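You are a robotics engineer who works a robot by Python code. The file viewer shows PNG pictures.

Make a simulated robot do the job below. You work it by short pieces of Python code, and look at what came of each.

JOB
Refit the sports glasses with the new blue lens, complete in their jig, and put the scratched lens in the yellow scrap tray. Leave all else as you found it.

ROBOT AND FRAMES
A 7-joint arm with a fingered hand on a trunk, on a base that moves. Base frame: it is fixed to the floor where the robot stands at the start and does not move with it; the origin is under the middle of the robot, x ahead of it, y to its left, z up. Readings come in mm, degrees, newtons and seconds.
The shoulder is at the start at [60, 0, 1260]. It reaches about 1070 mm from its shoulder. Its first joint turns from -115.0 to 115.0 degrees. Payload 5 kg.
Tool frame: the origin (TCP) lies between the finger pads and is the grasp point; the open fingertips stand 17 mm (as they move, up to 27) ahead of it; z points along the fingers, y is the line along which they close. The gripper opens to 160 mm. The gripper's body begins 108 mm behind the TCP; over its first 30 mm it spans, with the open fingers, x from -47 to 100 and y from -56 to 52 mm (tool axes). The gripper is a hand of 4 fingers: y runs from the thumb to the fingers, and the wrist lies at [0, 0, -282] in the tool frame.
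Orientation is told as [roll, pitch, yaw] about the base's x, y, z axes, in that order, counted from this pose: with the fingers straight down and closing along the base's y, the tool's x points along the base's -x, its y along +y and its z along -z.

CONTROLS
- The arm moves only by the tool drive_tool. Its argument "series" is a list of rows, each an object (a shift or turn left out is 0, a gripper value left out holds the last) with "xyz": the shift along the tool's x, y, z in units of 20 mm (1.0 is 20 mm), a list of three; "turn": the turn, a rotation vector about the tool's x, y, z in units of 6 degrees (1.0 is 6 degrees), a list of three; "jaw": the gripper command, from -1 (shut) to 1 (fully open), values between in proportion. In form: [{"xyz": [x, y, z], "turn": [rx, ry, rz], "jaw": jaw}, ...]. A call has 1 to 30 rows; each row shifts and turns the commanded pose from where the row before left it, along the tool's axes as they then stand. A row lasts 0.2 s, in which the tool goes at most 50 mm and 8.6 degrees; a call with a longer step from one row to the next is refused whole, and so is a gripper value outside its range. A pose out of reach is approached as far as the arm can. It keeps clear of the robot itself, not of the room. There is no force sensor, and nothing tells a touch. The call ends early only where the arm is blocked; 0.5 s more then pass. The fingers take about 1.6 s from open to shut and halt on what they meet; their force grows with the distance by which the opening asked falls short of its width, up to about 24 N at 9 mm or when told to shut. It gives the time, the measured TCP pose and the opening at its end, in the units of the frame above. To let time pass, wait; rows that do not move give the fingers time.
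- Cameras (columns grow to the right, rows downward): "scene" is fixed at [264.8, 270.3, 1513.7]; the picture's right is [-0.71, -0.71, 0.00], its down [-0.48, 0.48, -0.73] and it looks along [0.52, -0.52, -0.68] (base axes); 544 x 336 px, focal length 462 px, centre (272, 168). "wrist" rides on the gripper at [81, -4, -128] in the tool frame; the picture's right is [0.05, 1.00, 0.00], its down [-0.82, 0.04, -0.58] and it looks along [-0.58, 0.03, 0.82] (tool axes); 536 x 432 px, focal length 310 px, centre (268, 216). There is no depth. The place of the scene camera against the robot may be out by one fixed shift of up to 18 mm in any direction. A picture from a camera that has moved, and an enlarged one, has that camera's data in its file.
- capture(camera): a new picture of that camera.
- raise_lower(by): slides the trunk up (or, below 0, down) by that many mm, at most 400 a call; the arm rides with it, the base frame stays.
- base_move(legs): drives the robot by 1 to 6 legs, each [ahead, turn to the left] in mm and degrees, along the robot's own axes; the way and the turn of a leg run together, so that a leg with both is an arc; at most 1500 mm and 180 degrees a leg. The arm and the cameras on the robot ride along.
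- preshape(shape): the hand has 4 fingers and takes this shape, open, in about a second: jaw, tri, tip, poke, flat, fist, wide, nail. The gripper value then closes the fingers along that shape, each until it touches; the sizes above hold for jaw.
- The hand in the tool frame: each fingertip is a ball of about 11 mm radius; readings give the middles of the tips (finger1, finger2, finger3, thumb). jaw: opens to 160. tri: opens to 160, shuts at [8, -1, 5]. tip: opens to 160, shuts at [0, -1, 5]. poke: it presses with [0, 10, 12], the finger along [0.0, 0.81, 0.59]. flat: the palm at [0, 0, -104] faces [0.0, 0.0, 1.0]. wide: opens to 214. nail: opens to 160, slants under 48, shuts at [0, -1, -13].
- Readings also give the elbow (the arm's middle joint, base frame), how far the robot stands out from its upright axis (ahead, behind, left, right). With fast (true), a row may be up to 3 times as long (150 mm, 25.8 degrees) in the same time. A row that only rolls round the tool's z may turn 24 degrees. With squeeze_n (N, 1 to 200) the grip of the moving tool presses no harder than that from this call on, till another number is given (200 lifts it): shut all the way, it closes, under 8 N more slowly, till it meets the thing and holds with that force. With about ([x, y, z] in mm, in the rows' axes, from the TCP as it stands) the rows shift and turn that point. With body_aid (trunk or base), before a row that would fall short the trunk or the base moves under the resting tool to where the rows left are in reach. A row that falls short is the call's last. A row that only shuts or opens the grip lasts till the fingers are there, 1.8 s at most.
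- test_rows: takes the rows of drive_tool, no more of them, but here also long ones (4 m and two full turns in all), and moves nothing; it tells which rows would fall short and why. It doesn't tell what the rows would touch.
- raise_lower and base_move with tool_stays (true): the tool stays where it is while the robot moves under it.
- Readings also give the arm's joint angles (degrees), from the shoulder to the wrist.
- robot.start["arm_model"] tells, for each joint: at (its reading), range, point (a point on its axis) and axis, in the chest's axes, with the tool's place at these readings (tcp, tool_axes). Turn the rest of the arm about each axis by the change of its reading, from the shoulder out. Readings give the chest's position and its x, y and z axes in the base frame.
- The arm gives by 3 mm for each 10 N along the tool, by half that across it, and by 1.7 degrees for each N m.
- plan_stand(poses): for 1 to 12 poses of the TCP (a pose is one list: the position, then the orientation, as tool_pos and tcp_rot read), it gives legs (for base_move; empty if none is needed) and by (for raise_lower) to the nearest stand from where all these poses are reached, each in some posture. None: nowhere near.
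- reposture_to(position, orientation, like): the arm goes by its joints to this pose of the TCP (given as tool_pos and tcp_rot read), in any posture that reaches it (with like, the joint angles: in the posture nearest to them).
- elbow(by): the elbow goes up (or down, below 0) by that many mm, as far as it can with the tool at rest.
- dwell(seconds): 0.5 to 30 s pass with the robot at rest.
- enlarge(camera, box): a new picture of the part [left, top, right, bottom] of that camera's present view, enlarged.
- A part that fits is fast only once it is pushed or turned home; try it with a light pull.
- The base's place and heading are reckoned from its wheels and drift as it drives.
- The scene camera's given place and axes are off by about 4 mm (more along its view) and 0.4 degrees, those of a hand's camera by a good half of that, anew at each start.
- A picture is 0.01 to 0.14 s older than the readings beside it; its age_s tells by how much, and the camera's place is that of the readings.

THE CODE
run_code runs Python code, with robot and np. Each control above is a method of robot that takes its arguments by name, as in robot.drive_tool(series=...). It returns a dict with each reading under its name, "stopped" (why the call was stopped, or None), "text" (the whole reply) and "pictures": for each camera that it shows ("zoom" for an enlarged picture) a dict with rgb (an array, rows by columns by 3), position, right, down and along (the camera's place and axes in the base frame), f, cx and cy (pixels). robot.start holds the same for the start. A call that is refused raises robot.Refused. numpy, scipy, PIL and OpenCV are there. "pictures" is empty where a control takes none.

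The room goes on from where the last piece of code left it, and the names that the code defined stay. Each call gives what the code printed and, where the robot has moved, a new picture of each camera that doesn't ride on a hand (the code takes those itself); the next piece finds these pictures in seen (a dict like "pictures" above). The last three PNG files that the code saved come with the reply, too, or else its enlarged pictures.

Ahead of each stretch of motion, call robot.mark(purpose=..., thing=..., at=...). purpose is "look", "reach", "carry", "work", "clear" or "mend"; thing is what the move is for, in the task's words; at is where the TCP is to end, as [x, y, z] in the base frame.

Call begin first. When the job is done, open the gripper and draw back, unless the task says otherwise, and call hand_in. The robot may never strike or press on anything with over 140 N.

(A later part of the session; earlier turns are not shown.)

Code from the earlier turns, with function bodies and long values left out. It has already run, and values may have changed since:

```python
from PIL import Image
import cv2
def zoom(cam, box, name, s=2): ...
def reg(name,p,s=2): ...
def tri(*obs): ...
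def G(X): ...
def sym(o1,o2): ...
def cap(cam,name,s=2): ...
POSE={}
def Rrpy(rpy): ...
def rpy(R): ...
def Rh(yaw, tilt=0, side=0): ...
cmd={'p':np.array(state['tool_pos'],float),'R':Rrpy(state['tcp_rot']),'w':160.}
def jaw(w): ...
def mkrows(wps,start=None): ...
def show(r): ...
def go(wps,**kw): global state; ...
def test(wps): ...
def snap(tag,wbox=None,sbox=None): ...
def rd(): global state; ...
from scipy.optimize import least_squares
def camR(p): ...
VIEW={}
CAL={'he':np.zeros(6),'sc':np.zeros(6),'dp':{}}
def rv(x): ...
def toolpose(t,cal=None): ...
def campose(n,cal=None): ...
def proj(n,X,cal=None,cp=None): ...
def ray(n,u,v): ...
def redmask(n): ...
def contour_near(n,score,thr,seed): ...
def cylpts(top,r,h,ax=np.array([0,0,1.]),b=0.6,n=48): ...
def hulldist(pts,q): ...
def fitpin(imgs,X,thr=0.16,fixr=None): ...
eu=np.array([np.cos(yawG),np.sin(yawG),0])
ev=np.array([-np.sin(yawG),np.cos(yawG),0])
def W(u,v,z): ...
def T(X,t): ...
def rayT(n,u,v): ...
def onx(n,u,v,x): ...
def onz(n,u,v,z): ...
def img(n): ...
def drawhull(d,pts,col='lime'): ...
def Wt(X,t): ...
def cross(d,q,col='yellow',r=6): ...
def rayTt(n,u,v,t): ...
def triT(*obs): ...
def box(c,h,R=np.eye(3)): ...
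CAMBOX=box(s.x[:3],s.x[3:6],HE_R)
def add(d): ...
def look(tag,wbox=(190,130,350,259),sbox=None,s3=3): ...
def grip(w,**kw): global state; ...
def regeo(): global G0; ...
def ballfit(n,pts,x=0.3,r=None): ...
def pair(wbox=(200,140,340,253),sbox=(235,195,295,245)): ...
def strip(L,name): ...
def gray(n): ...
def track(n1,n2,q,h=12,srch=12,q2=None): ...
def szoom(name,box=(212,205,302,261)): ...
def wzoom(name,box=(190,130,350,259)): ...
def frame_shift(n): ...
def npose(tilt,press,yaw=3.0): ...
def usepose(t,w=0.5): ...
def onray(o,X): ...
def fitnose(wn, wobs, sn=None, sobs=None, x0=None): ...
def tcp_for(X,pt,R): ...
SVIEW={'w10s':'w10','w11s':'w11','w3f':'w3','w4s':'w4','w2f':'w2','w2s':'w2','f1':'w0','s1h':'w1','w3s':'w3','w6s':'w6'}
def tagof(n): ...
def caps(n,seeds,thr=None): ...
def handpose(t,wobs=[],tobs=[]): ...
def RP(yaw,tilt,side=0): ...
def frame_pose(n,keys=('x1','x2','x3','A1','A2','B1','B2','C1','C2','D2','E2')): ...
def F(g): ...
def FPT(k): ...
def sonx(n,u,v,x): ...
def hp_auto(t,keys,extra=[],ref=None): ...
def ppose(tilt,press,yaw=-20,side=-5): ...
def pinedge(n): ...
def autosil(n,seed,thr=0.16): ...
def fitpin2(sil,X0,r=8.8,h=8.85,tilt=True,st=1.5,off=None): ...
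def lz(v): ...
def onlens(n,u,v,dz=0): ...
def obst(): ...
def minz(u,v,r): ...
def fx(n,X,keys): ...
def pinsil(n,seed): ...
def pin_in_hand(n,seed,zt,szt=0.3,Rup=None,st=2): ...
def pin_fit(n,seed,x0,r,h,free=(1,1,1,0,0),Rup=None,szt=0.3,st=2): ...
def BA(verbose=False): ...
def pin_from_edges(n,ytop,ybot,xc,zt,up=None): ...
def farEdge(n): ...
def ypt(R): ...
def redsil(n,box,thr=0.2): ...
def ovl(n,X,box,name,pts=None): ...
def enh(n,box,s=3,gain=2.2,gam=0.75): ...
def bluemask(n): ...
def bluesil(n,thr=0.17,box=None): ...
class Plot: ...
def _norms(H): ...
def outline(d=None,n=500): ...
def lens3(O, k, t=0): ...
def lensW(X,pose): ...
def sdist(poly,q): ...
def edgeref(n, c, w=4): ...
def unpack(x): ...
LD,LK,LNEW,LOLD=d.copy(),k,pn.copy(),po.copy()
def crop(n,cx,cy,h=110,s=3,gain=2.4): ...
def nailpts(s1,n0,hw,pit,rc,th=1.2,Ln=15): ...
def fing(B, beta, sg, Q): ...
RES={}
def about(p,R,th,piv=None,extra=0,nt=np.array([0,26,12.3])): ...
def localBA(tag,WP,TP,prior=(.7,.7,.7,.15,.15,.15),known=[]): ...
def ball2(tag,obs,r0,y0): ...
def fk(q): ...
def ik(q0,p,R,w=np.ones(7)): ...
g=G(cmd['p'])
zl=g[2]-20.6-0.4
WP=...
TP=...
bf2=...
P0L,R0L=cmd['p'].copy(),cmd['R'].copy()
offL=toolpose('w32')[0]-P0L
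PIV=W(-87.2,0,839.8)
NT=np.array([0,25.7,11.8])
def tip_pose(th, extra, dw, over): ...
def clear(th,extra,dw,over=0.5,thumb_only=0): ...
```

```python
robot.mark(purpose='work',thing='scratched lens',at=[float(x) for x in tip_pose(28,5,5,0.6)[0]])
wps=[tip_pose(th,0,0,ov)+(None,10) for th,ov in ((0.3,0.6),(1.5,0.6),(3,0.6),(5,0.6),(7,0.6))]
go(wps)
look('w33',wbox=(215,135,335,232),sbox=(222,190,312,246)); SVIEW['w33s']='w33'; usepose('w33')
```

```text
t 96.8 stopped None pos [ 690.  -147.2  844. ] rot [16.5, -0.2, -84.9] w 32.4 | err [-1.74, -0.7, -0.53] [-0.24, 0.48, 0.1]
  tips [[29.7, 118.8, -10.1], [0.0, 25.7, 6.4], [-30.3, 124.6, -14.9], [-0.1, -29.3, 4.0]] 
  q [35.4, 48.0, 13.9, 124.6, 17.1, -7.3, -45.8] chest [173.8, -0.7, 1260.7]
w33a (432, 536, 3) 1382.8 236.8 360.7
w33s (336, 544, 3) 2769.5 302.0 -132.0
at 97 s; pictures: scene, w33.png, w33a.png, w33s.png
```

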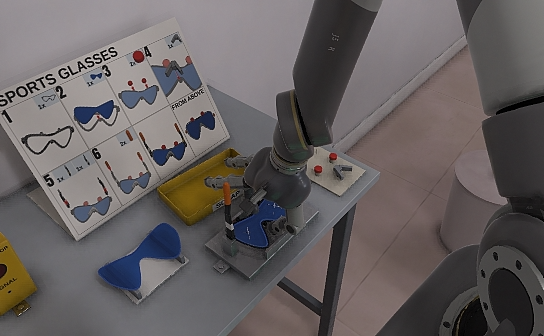

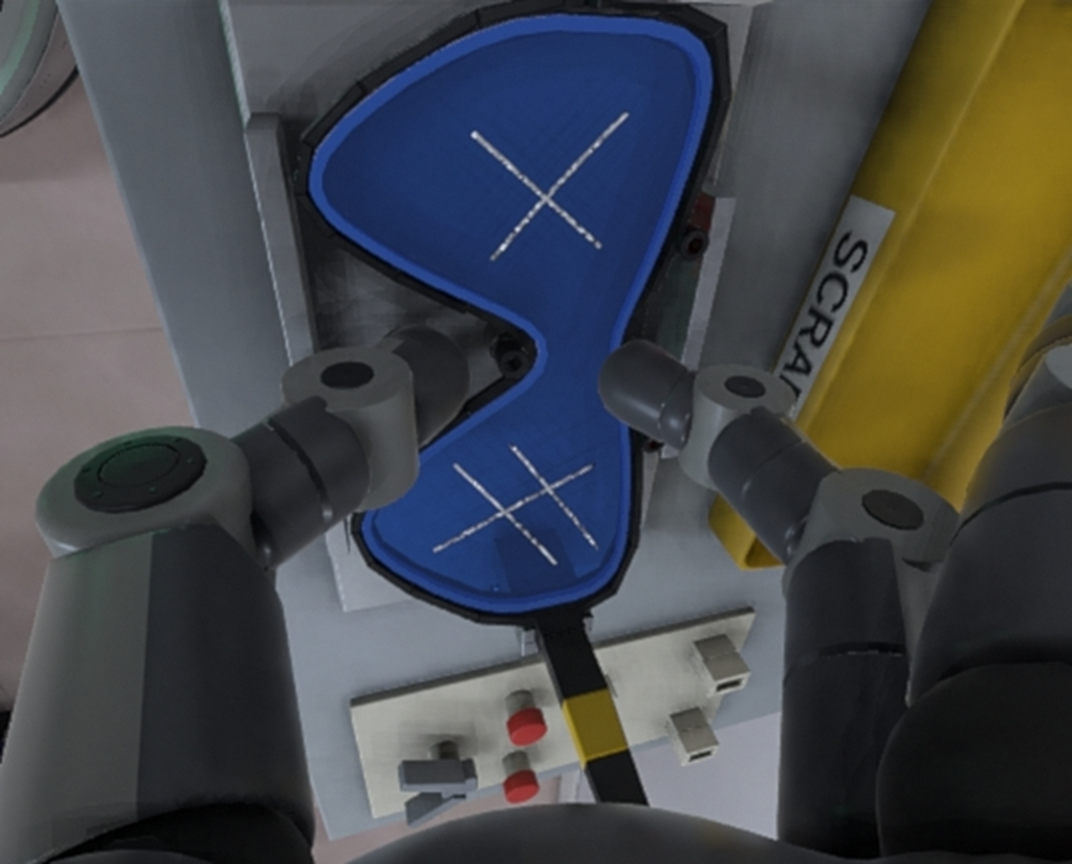

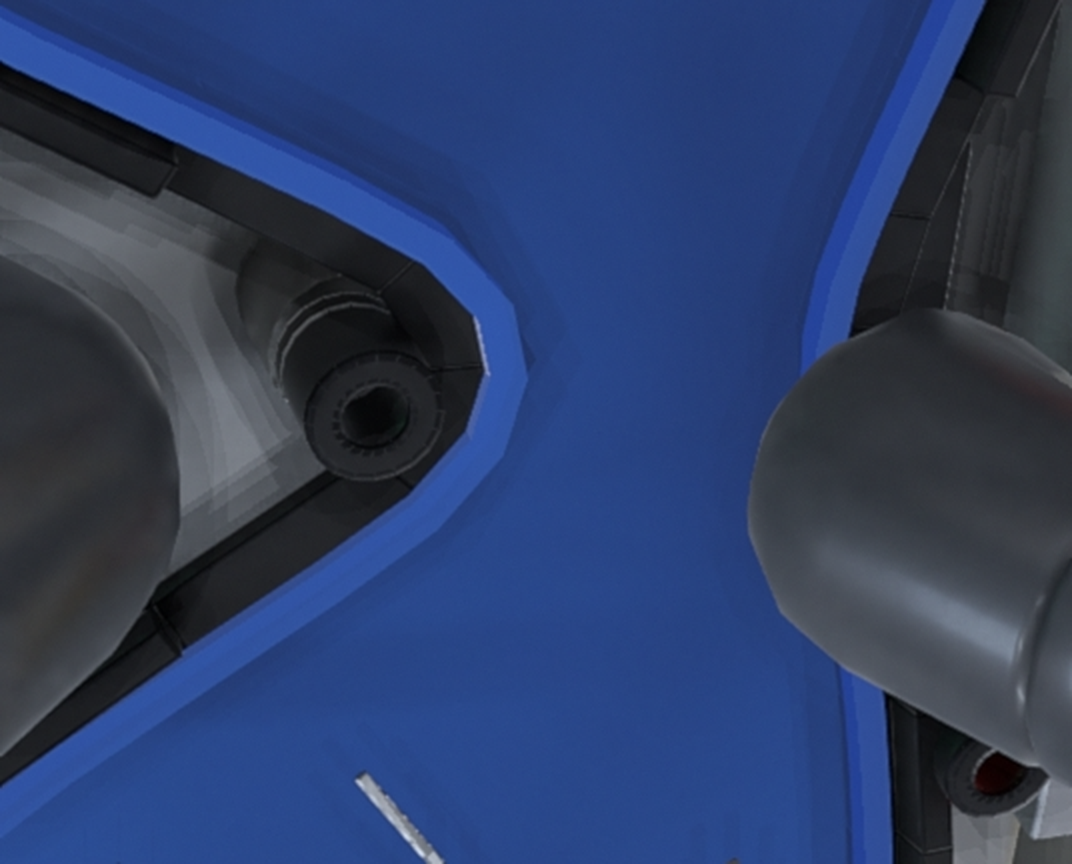

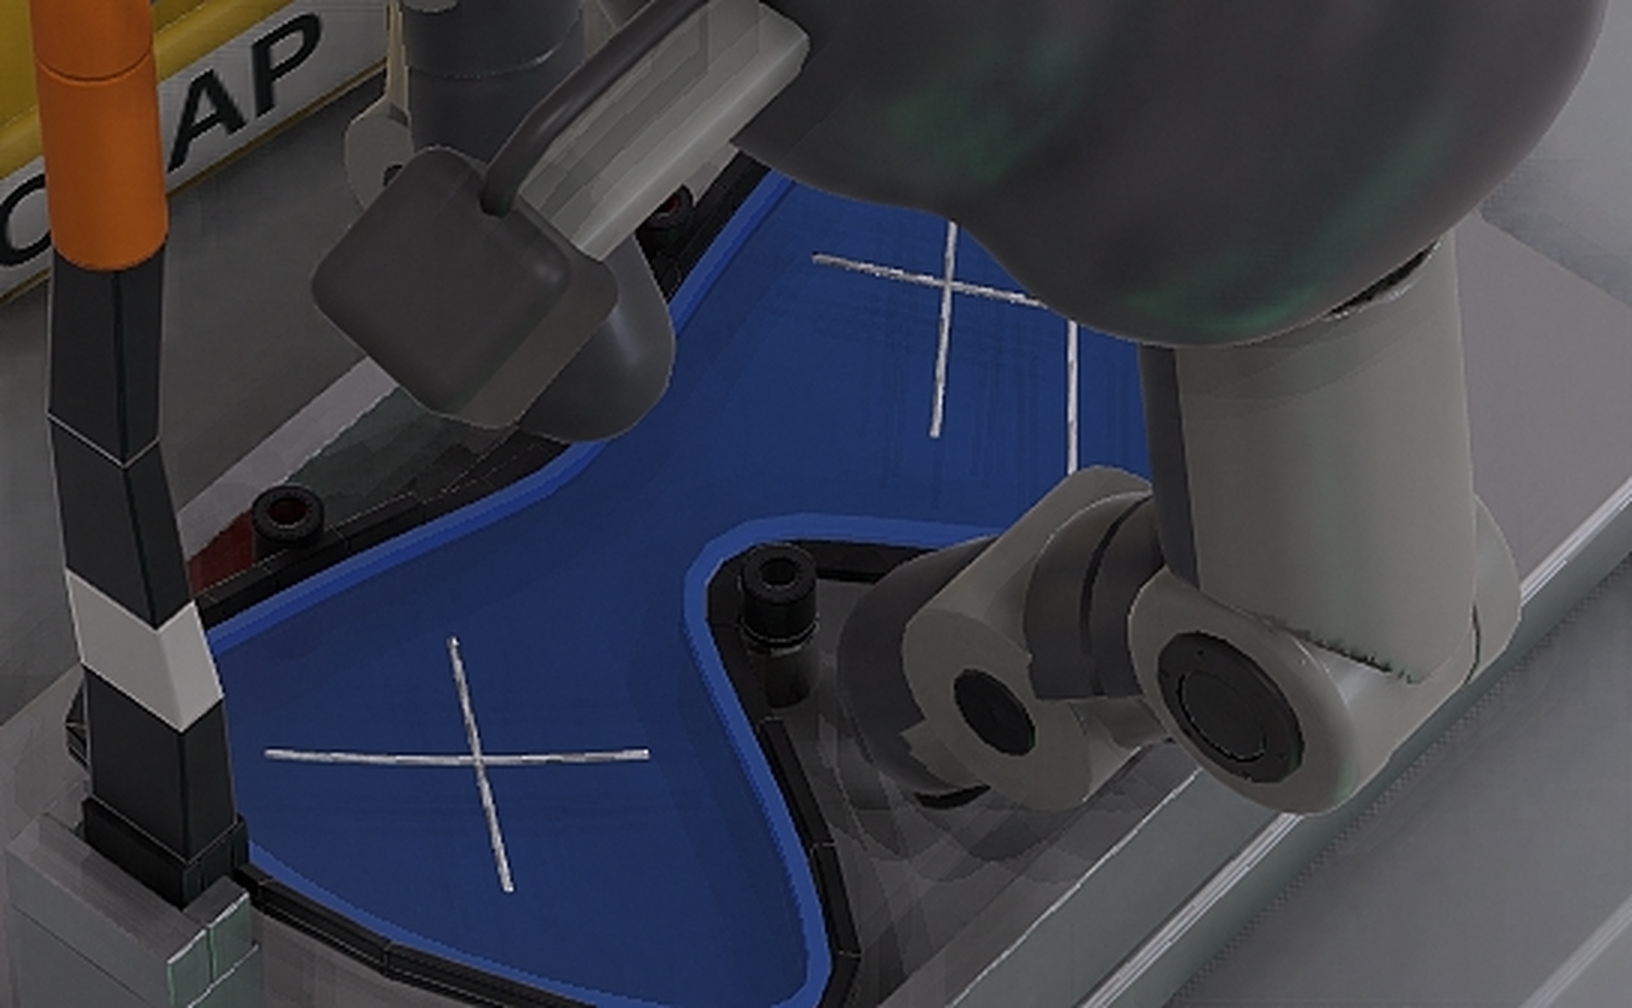

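```python
zoom('wrist',[135,55,245,165],'w33b'); VIEW['w33b']='w33'
Image.fromarray(enh('w33b',(0,0,1072,864),1,2.6)).save('a.png')
zoom('wrist',[160,195,270,300],'w33c'); VIEW['w33c']='w33'
Image.fromarray(enh('w33c',(0,0,1072,864),1,2.6)).save('b.png')
zoom('scene',[235,222,285,253],'w33t',3); SVIEW['w33t']='w33'
Image.fromarray(enh('w33t',(0,0,1632,1008),1,2.6)).save('c.png')
```

```text
w33b (432, 536, 3) 1219.4 574.3 632.3
w33c (432, 536, 3) 1277.5 486.1 86.4
w33t (336, 544, 3) 5002.9 402.1 -585.3
at 97 s; pictures: b.png, w33t.png, c.png
```

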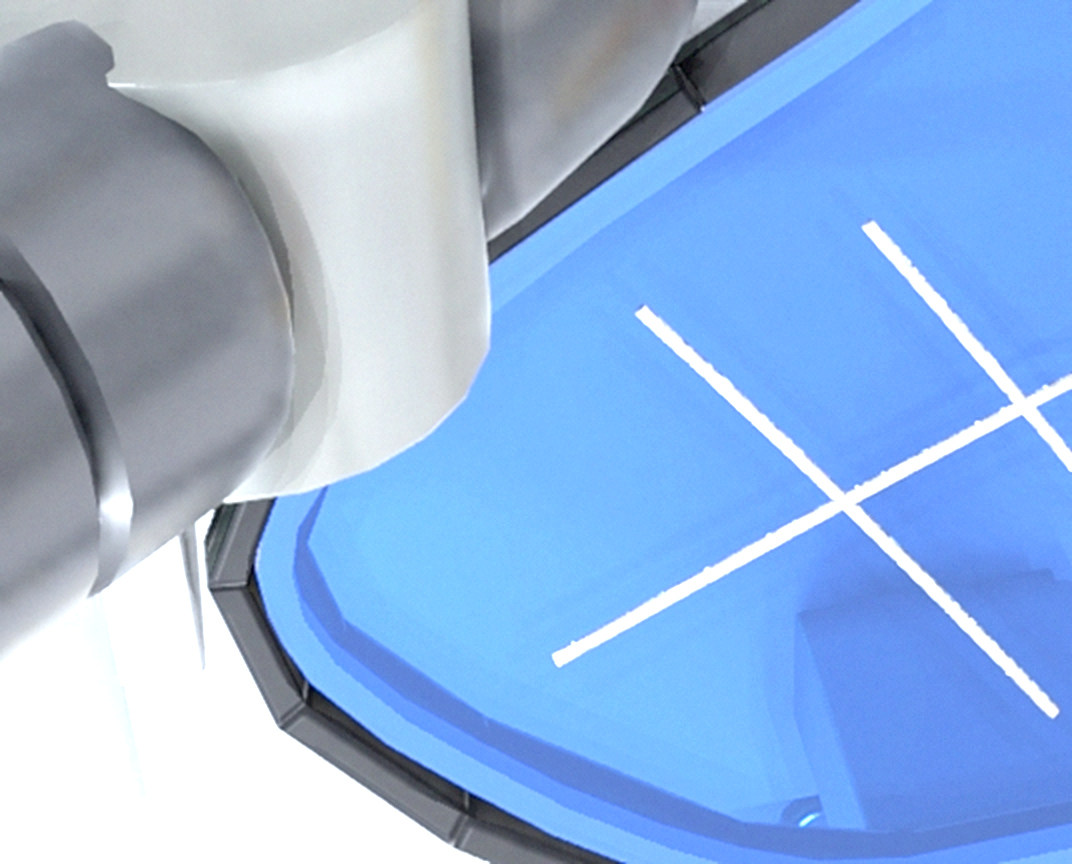

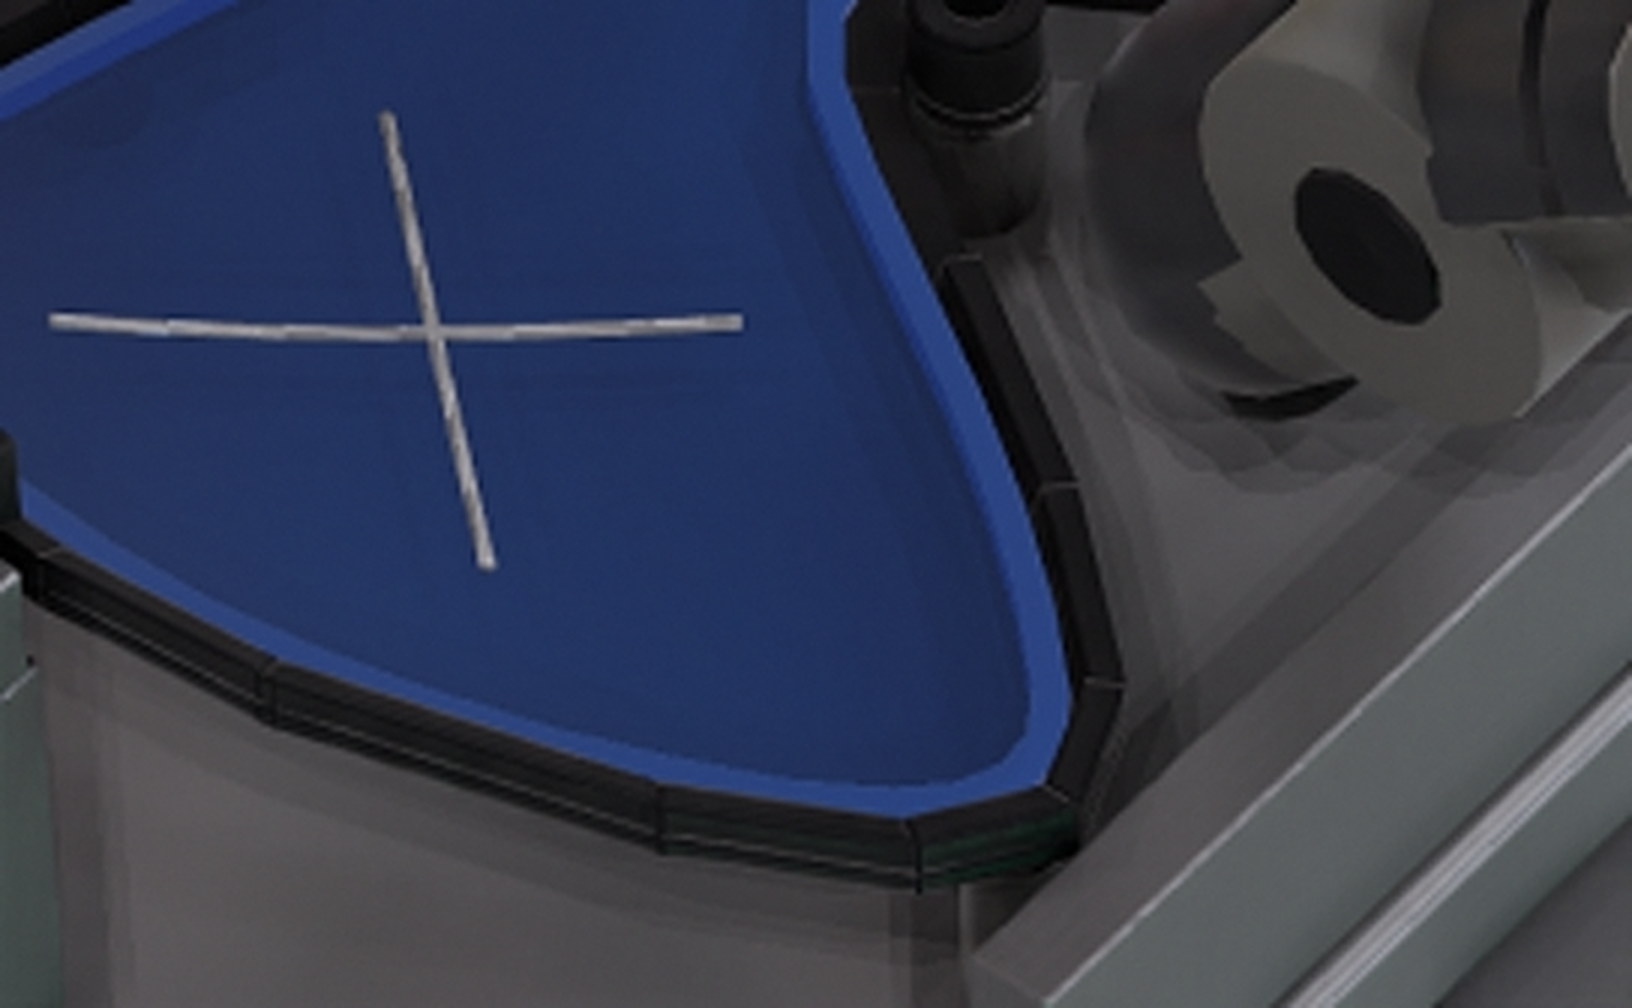

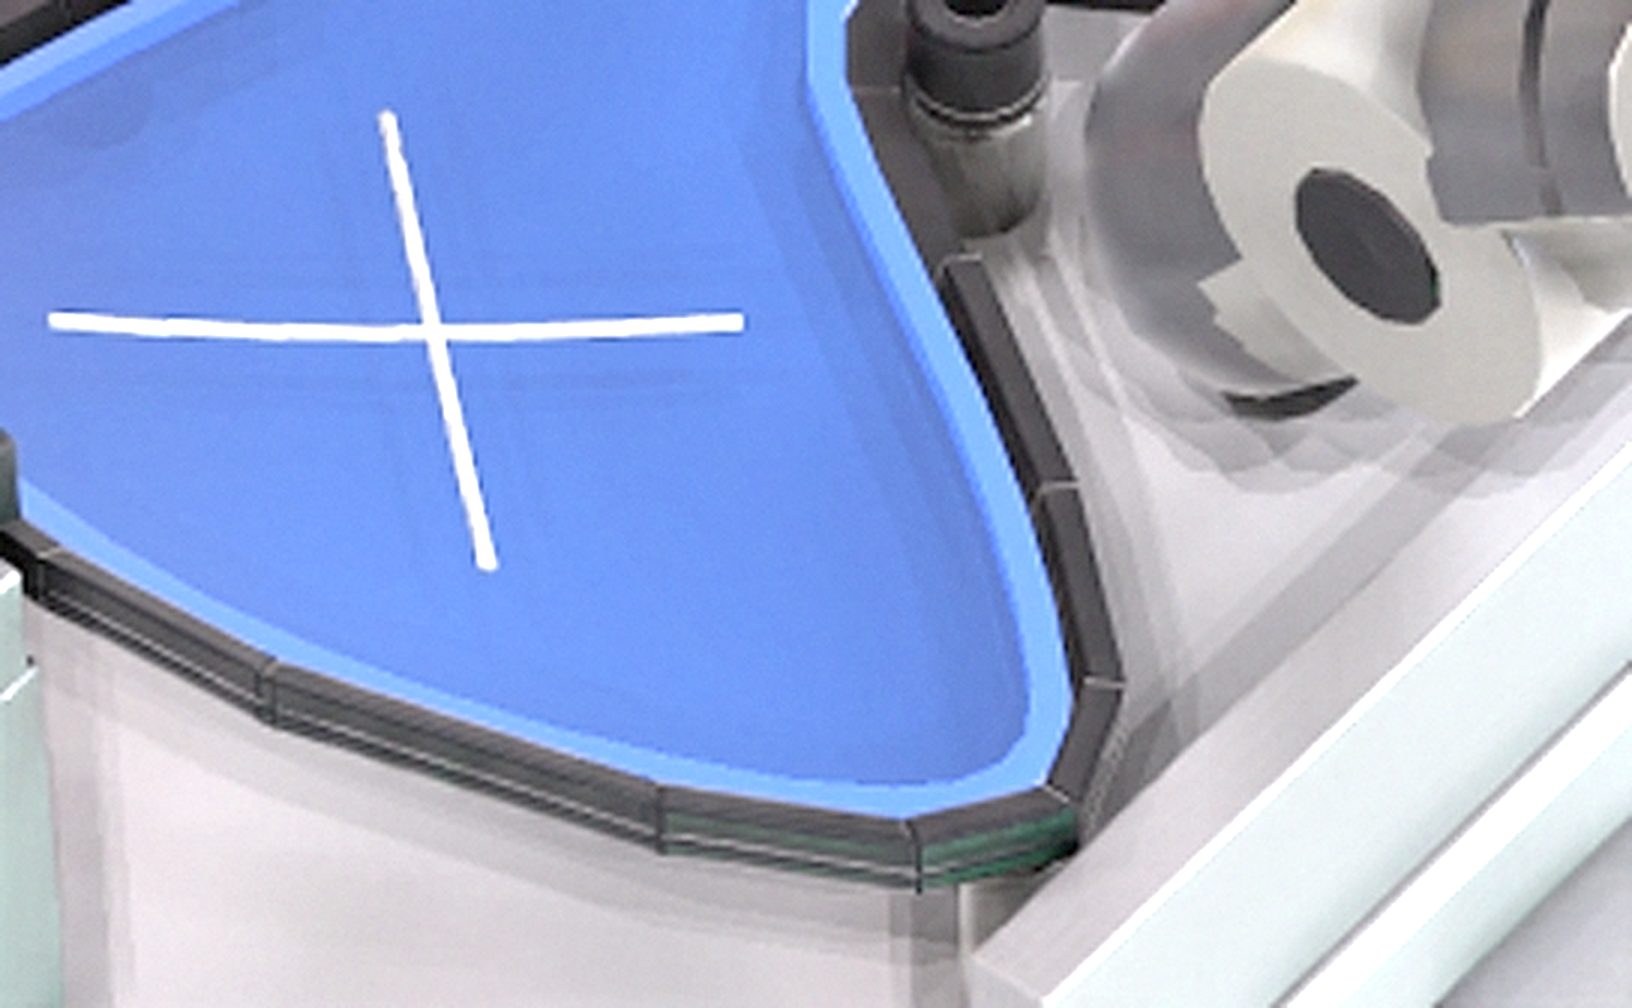

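```python
RN=RP(7.5,2.5,0)
robot.mark(purpose='mend',thing='scratched lens',at=[float(x) for x in W(-35,0.3,868)])
go([(W(-42,0.2,856),RP(2,14,0),None,14),(W(-35,0.3,870),RN,None,12)])
r=robot.preshape(shape='nail'); state=r; cmd['w']=160; show(r)
grip(39)
look('w34',wbox=(190,120,350,249),sbox=(222,175,312,231)); SVIEW['w34s']='w34'; usepose('w34')
```

```text
t 98.0 stopped None pos [ 699.1 -145.4  868.7] rot [2.4, -0.1, -77.3] w 31.9 | err [0.26, 0.27, -1.3] [-0.12, 0.08, 0.2]
  tips [[29.7, 118.8, -10.1], [0.0, 25.7, 6.4], [-30.3, 124.6, -14.9], [-0.1, -29.3, 4.0]] 
  q [12.8, 45.4, -6.4, 114.3, 12.1, 22.2, -52.0] chest [173.7, -0.9, 1259.9]
t 98.9 stopped None pos [ 699.4 -145.1  868.7] rot [2.4, -0.2, -77.3] w 160.2 | err [0.56, 0.57, -1.3] [-0.22, 0.05, 0.2]
  tips [[29.7, 118.8, -10.1], [-0.5, 89.1, 7.5], [-30.3, 124.6, -14.9], [-0.2, -88.9, 6.0]] 
  q [12.6, 45.4, -6.4, 114.3, 12.1, 22.2, -51.9] chest [173.8, -0.7, 1259.9]
t 102.2 stopped None pos [ 699.4 -145.2  868.7] rot [2.4, -0.2, -77.3] w 39.0 | err [0.56, 0.47, -1.3] [-0.22, 0.05, 0.2]
  tips [[30.4, 123.5, -14.2], [0.3, 30.5, -12.2], [-29.5, 123.6, -14.1], [-0.4, -33.3, -12.9]] 
  q [12.6, 45.4, -6.4, 114.3, 12.1, 22.2, -51.9] chest [173.8, -0.7, 1259.9]
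w34a (432, 536, 3) 1039.8 261.3 321.5
w34s (336, 544, 3) 2769.5 302.0 -42.0
at 102 s; pictures: scene, w34.png, w34a.png, w34s.png
```

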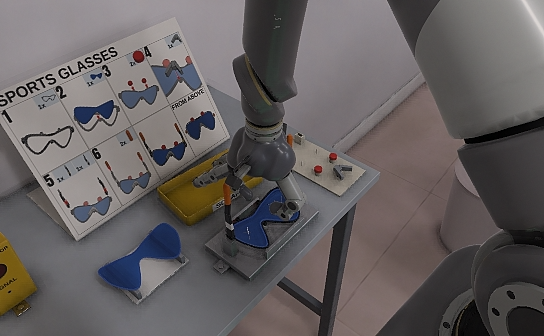

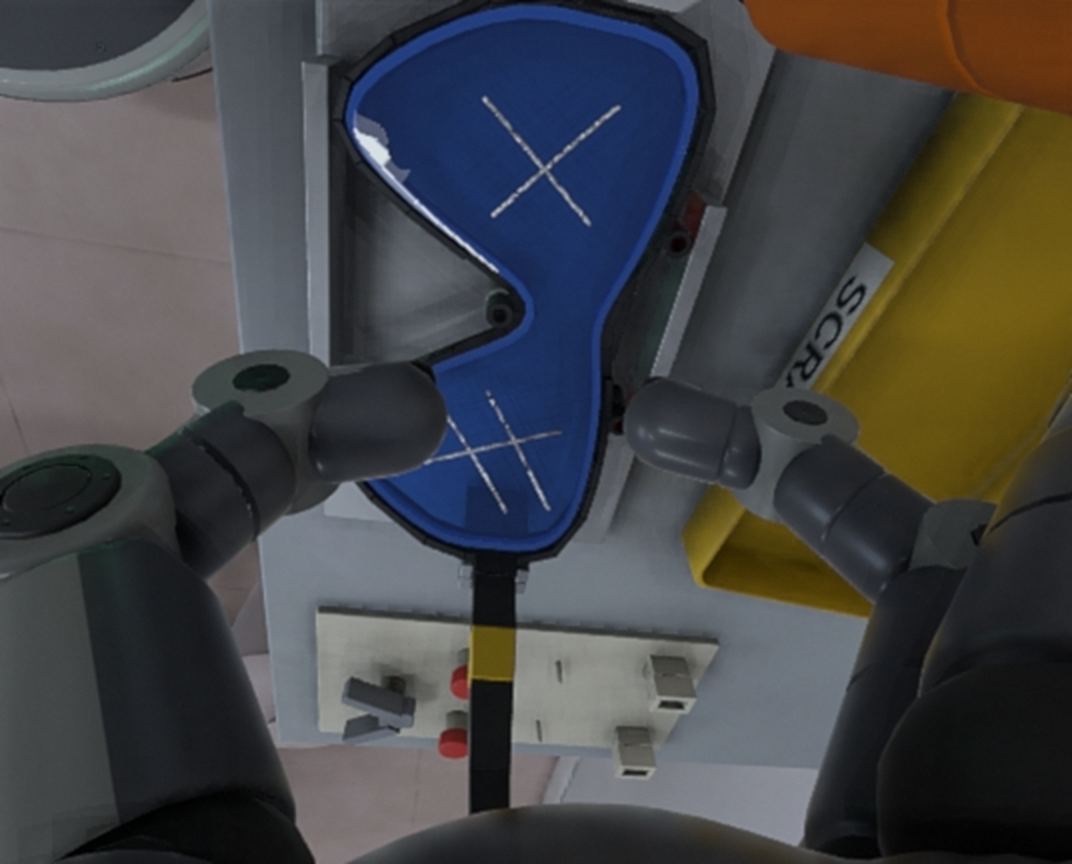

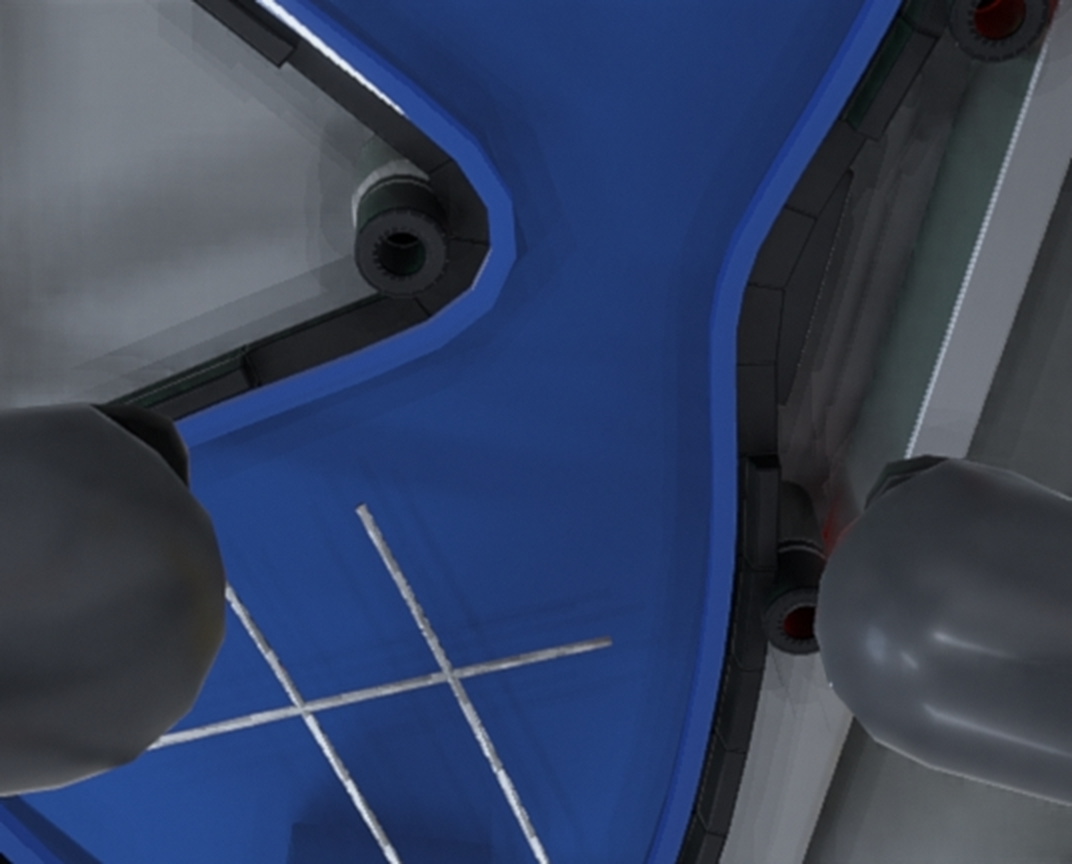

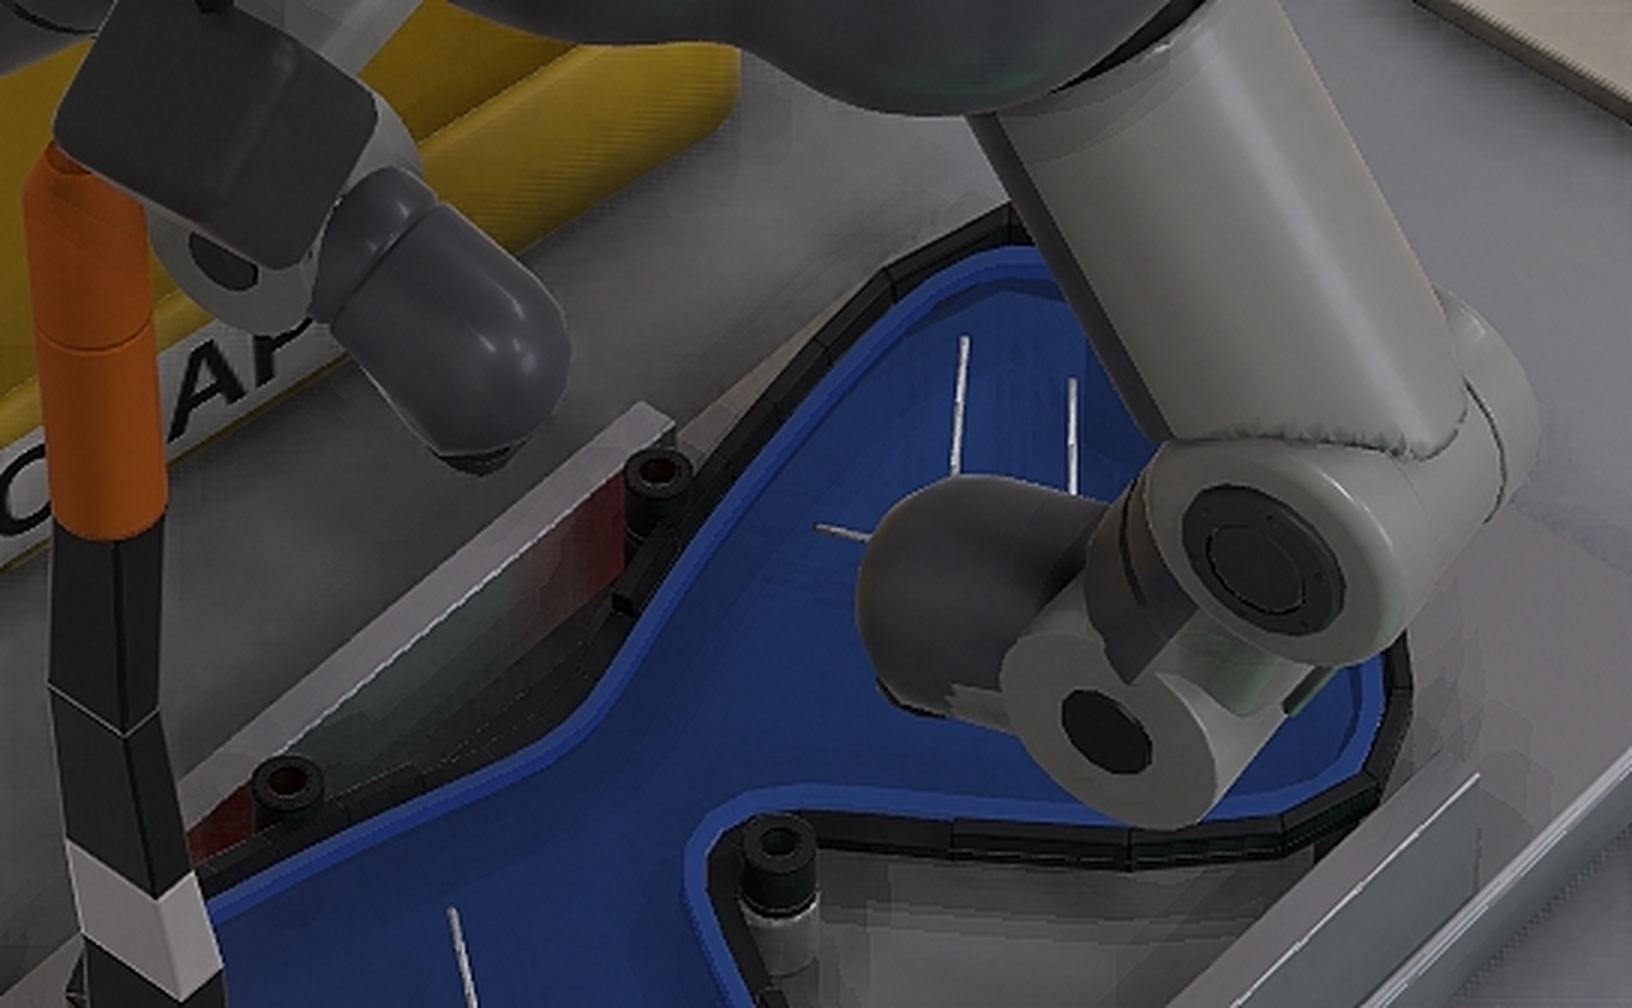

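```python
WP={'nboss':[('w34a',401,252),('w34s',775,843)],'bossL':[('w34',679,242),('w34s',288,781)],'bossR':[('w34a',800,621),('w34s',658,471)],
    'D2':[('w34',589,225),('w34s',452,908)],'C2':[('w34a',611,641),('w34s',814,528)],'B2':[('w34',548,510),('w34s',965,337)],'A2':[('w34',505,512),('w34s',1073,378)]}
TP={'thcap':[('w34',)+caps('w34',[(261,377,14)])[0],('w34s',)+caps('w34s',[(1107,732,35)])[0]],'big':[('w34',56,490),('w34s',1264,559)],'f2cap':[('w34',)+caps('w34',[(804,412,13)])[0],('w34s',223,256)]}
o34=localBA('w34',WP,TP,known=[('thcap',0,13.3,0.3),('B2',2,845.7,0.4),('D2',2,834.4,0.3),('nboss',2,834.8,0.3)])
def ball2(tag,obs,r0,y0,z0=0):
    p,R=toolpose(tag); rs=[ray(n,*q) for n,L in obs.items() for q in L]
    def f(x): c=p+R@x[:3]; return [np.linalg.norm(np.cross(c-o,d))-x[3] for o,d in rs]+[(x[3]-r0)*0.7,x[0]*0.3]
    s=least_squares(f,np.r_[0,y0,z0,r0]); print('ball',s.x,'res',np.round(s.fun,1)); return s.x
bf=ball2('w34',{'w34a':[(816,615),(825,560),(862,510),(828,680),(872,738),(915,765)],'w34s':[(570,350),(564,390),(545,420),(520,443),(485,456),(560,305)]},10.63,30,-16)
bt=ball2('w34',{'w34a':[(226,590),(212,520),(190,487),(220,650),(185,710),(130,762),(150,432)],'w34s':[(856,590),(862,635),(876,678),(866,545),(895,505),(940,478)]},13,-33,-17)
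for nm,B,cp_,sg in (('f2',bf,o34['f2cap'],1),('th',bt,o34['thcap'],-1)):
    be=np.arctan2(B[2]-cp_[2],abs(B[1]-cp_[1])); x=RES[nm]; Q=fing(B[1:3],be,sg,nailpts(x[-6],x[-5],x[-4],x[-3],x[-2],Ln=x[-1]))
    print(nm,'slope',np.degrees(be),'len',np.hypot(B[2]-cp_[2],B[1]-cp_[1]),'lead',Q[np.argmin(Q[:,1]*sg)],'low',Q[np.argmax(Q[:,2])])
    globals()['Q'+nm]=Q
A=enh('w34a',(0,0,1072,864),1,2.0); B_=enh('w34s',(350,250,1150,850),1,2.2)
for Q in (Qf2,Qth):
    cv2.polylines(A,[cv2.convexHull(proj('w34a',Wt(Q,'w34')).astype(np.int32))],True,(0,255,0),1)
    cv2.polylines(B_,[cv2.convexHull((proj('w34s',Wt(Q,'w34'))-(350,250)).astype(np.int32))],True,(0,255,0),1)
strip([A[264:864],B_],'a.png'); print(CAMBOX if not callable(CAMBOX) else '')
```

```text
w34 hand [-35.31   0.04 869.17] cmd [-35.    0.3 870. ] ypt [7.7 2.4 0. ] d [-0.56 -0.53 -0.18  0.1   0.09  0.05]
  nboss [-44.26   0.49 834.67] [0.9, 1.4]
  bossL [ -0.99  30.41 838.39] [2.1, 0.8]
  bossR [ -1.32 -29.23 838.97] [0.3, 0.3]
  D2 [-24.2   29.76 834.52] [1.7, 0.8]
  C2 [-17.97 -36.57 835.44] [0.7, 0.8]
  B2 [-18.16 -62.27 845.75] [0.7, 0.2]
  A2 [-32.82 -63.32 848.14] [0.8, 0.3]
  thcap [ 13.26 -54.95 -24.7 ] [1.2, 0.5]
  big [ 14.96 -71.07 -62.35] [2.0, 1.1]
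  f2cap [  9.09  56.12 -23.32] [0.8, 0.4]
ball [ -0.01  31.17 -15.91  10.87] res [ 0.   0.1 -0.3  0.1  0.1  0.1 -0.2 -0.  -0.1  0.2  0.2 -0.1  0.2 -0. ]
ball [  0.03 -32.71 -17.75  13.23] res [ 0.   0.  -0.3  0.2 -0.1 -0.   0.2 -0.1 -0.3  0.3  0.1  0.1  0.   0.2  0. ]
f2 slope 16.54370385435855 len 26.027874296285834 lead [ 2.5  23.86 -6.55] low [ 2.5  23.91 -5.35]
th slope 17.356865056975 len 23.305216365251567 lead [  3.7  -23.19  -6.33] low [  3.7  -23.23  -5.13]
[[ 104.73  -11.69 -149.35]
 [  91.34  -11.01 -130.35]
 [  91.59  -11.02 -158.63]
 [  78.2   -10.33 -139.64]
 [ 105.53    3.99 -149.35]
 [  92.14    4.67 -130.35]
 [  92.4     4.66 -158.63]
 [  79.01    5.35 -139.63]]
at 102 s; pictures: a.png
```

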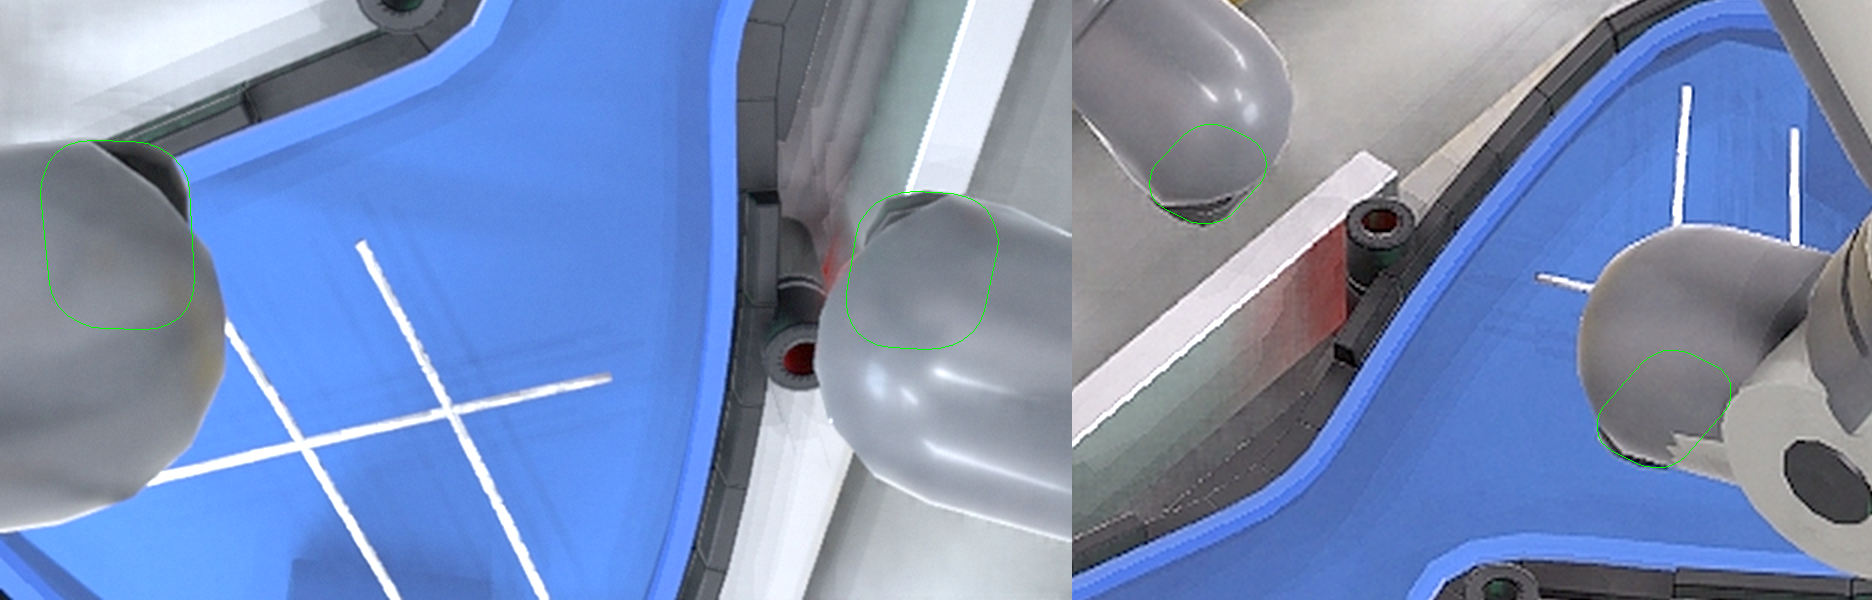

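```python
grip(30)
look('w35',wbox=(190,120,350,249),sbox=(222,175,312,231)); SVIEW['w35s']='w35'; usepose('w35'); POSE['w35']=POSE['w34']; CAL['dp']['w35']=CAL['dp']['w34'].copy()
```

```text
t 103.5 stopped None pos [ 699.4 -145.2  868.7] rot [2.4, -0.2, -77.3] w 30.4 | err [0.56, 0.47, -1.3] [-0.22, 0.05, 0.2]
  tips [[30.4, 122.9, -13.8], [-0.3, 24.6, -11.8], [-30.1, 122.7, -13.2], [0.0, -28.5, -14.3]] 
  q [12.6, 45.4, -6.4, 114.3, 12.1, 22.2, -51.9] chest [173.8, -0.7, 1259.9]
w35a (432, 536, 3) 1039.8 261.3 321.5
w35s (336, 544, 3) 2769.5 302.0 -42.0
at 104 s; pictures: scene, w35.png, w35a.png, w35s.png
```

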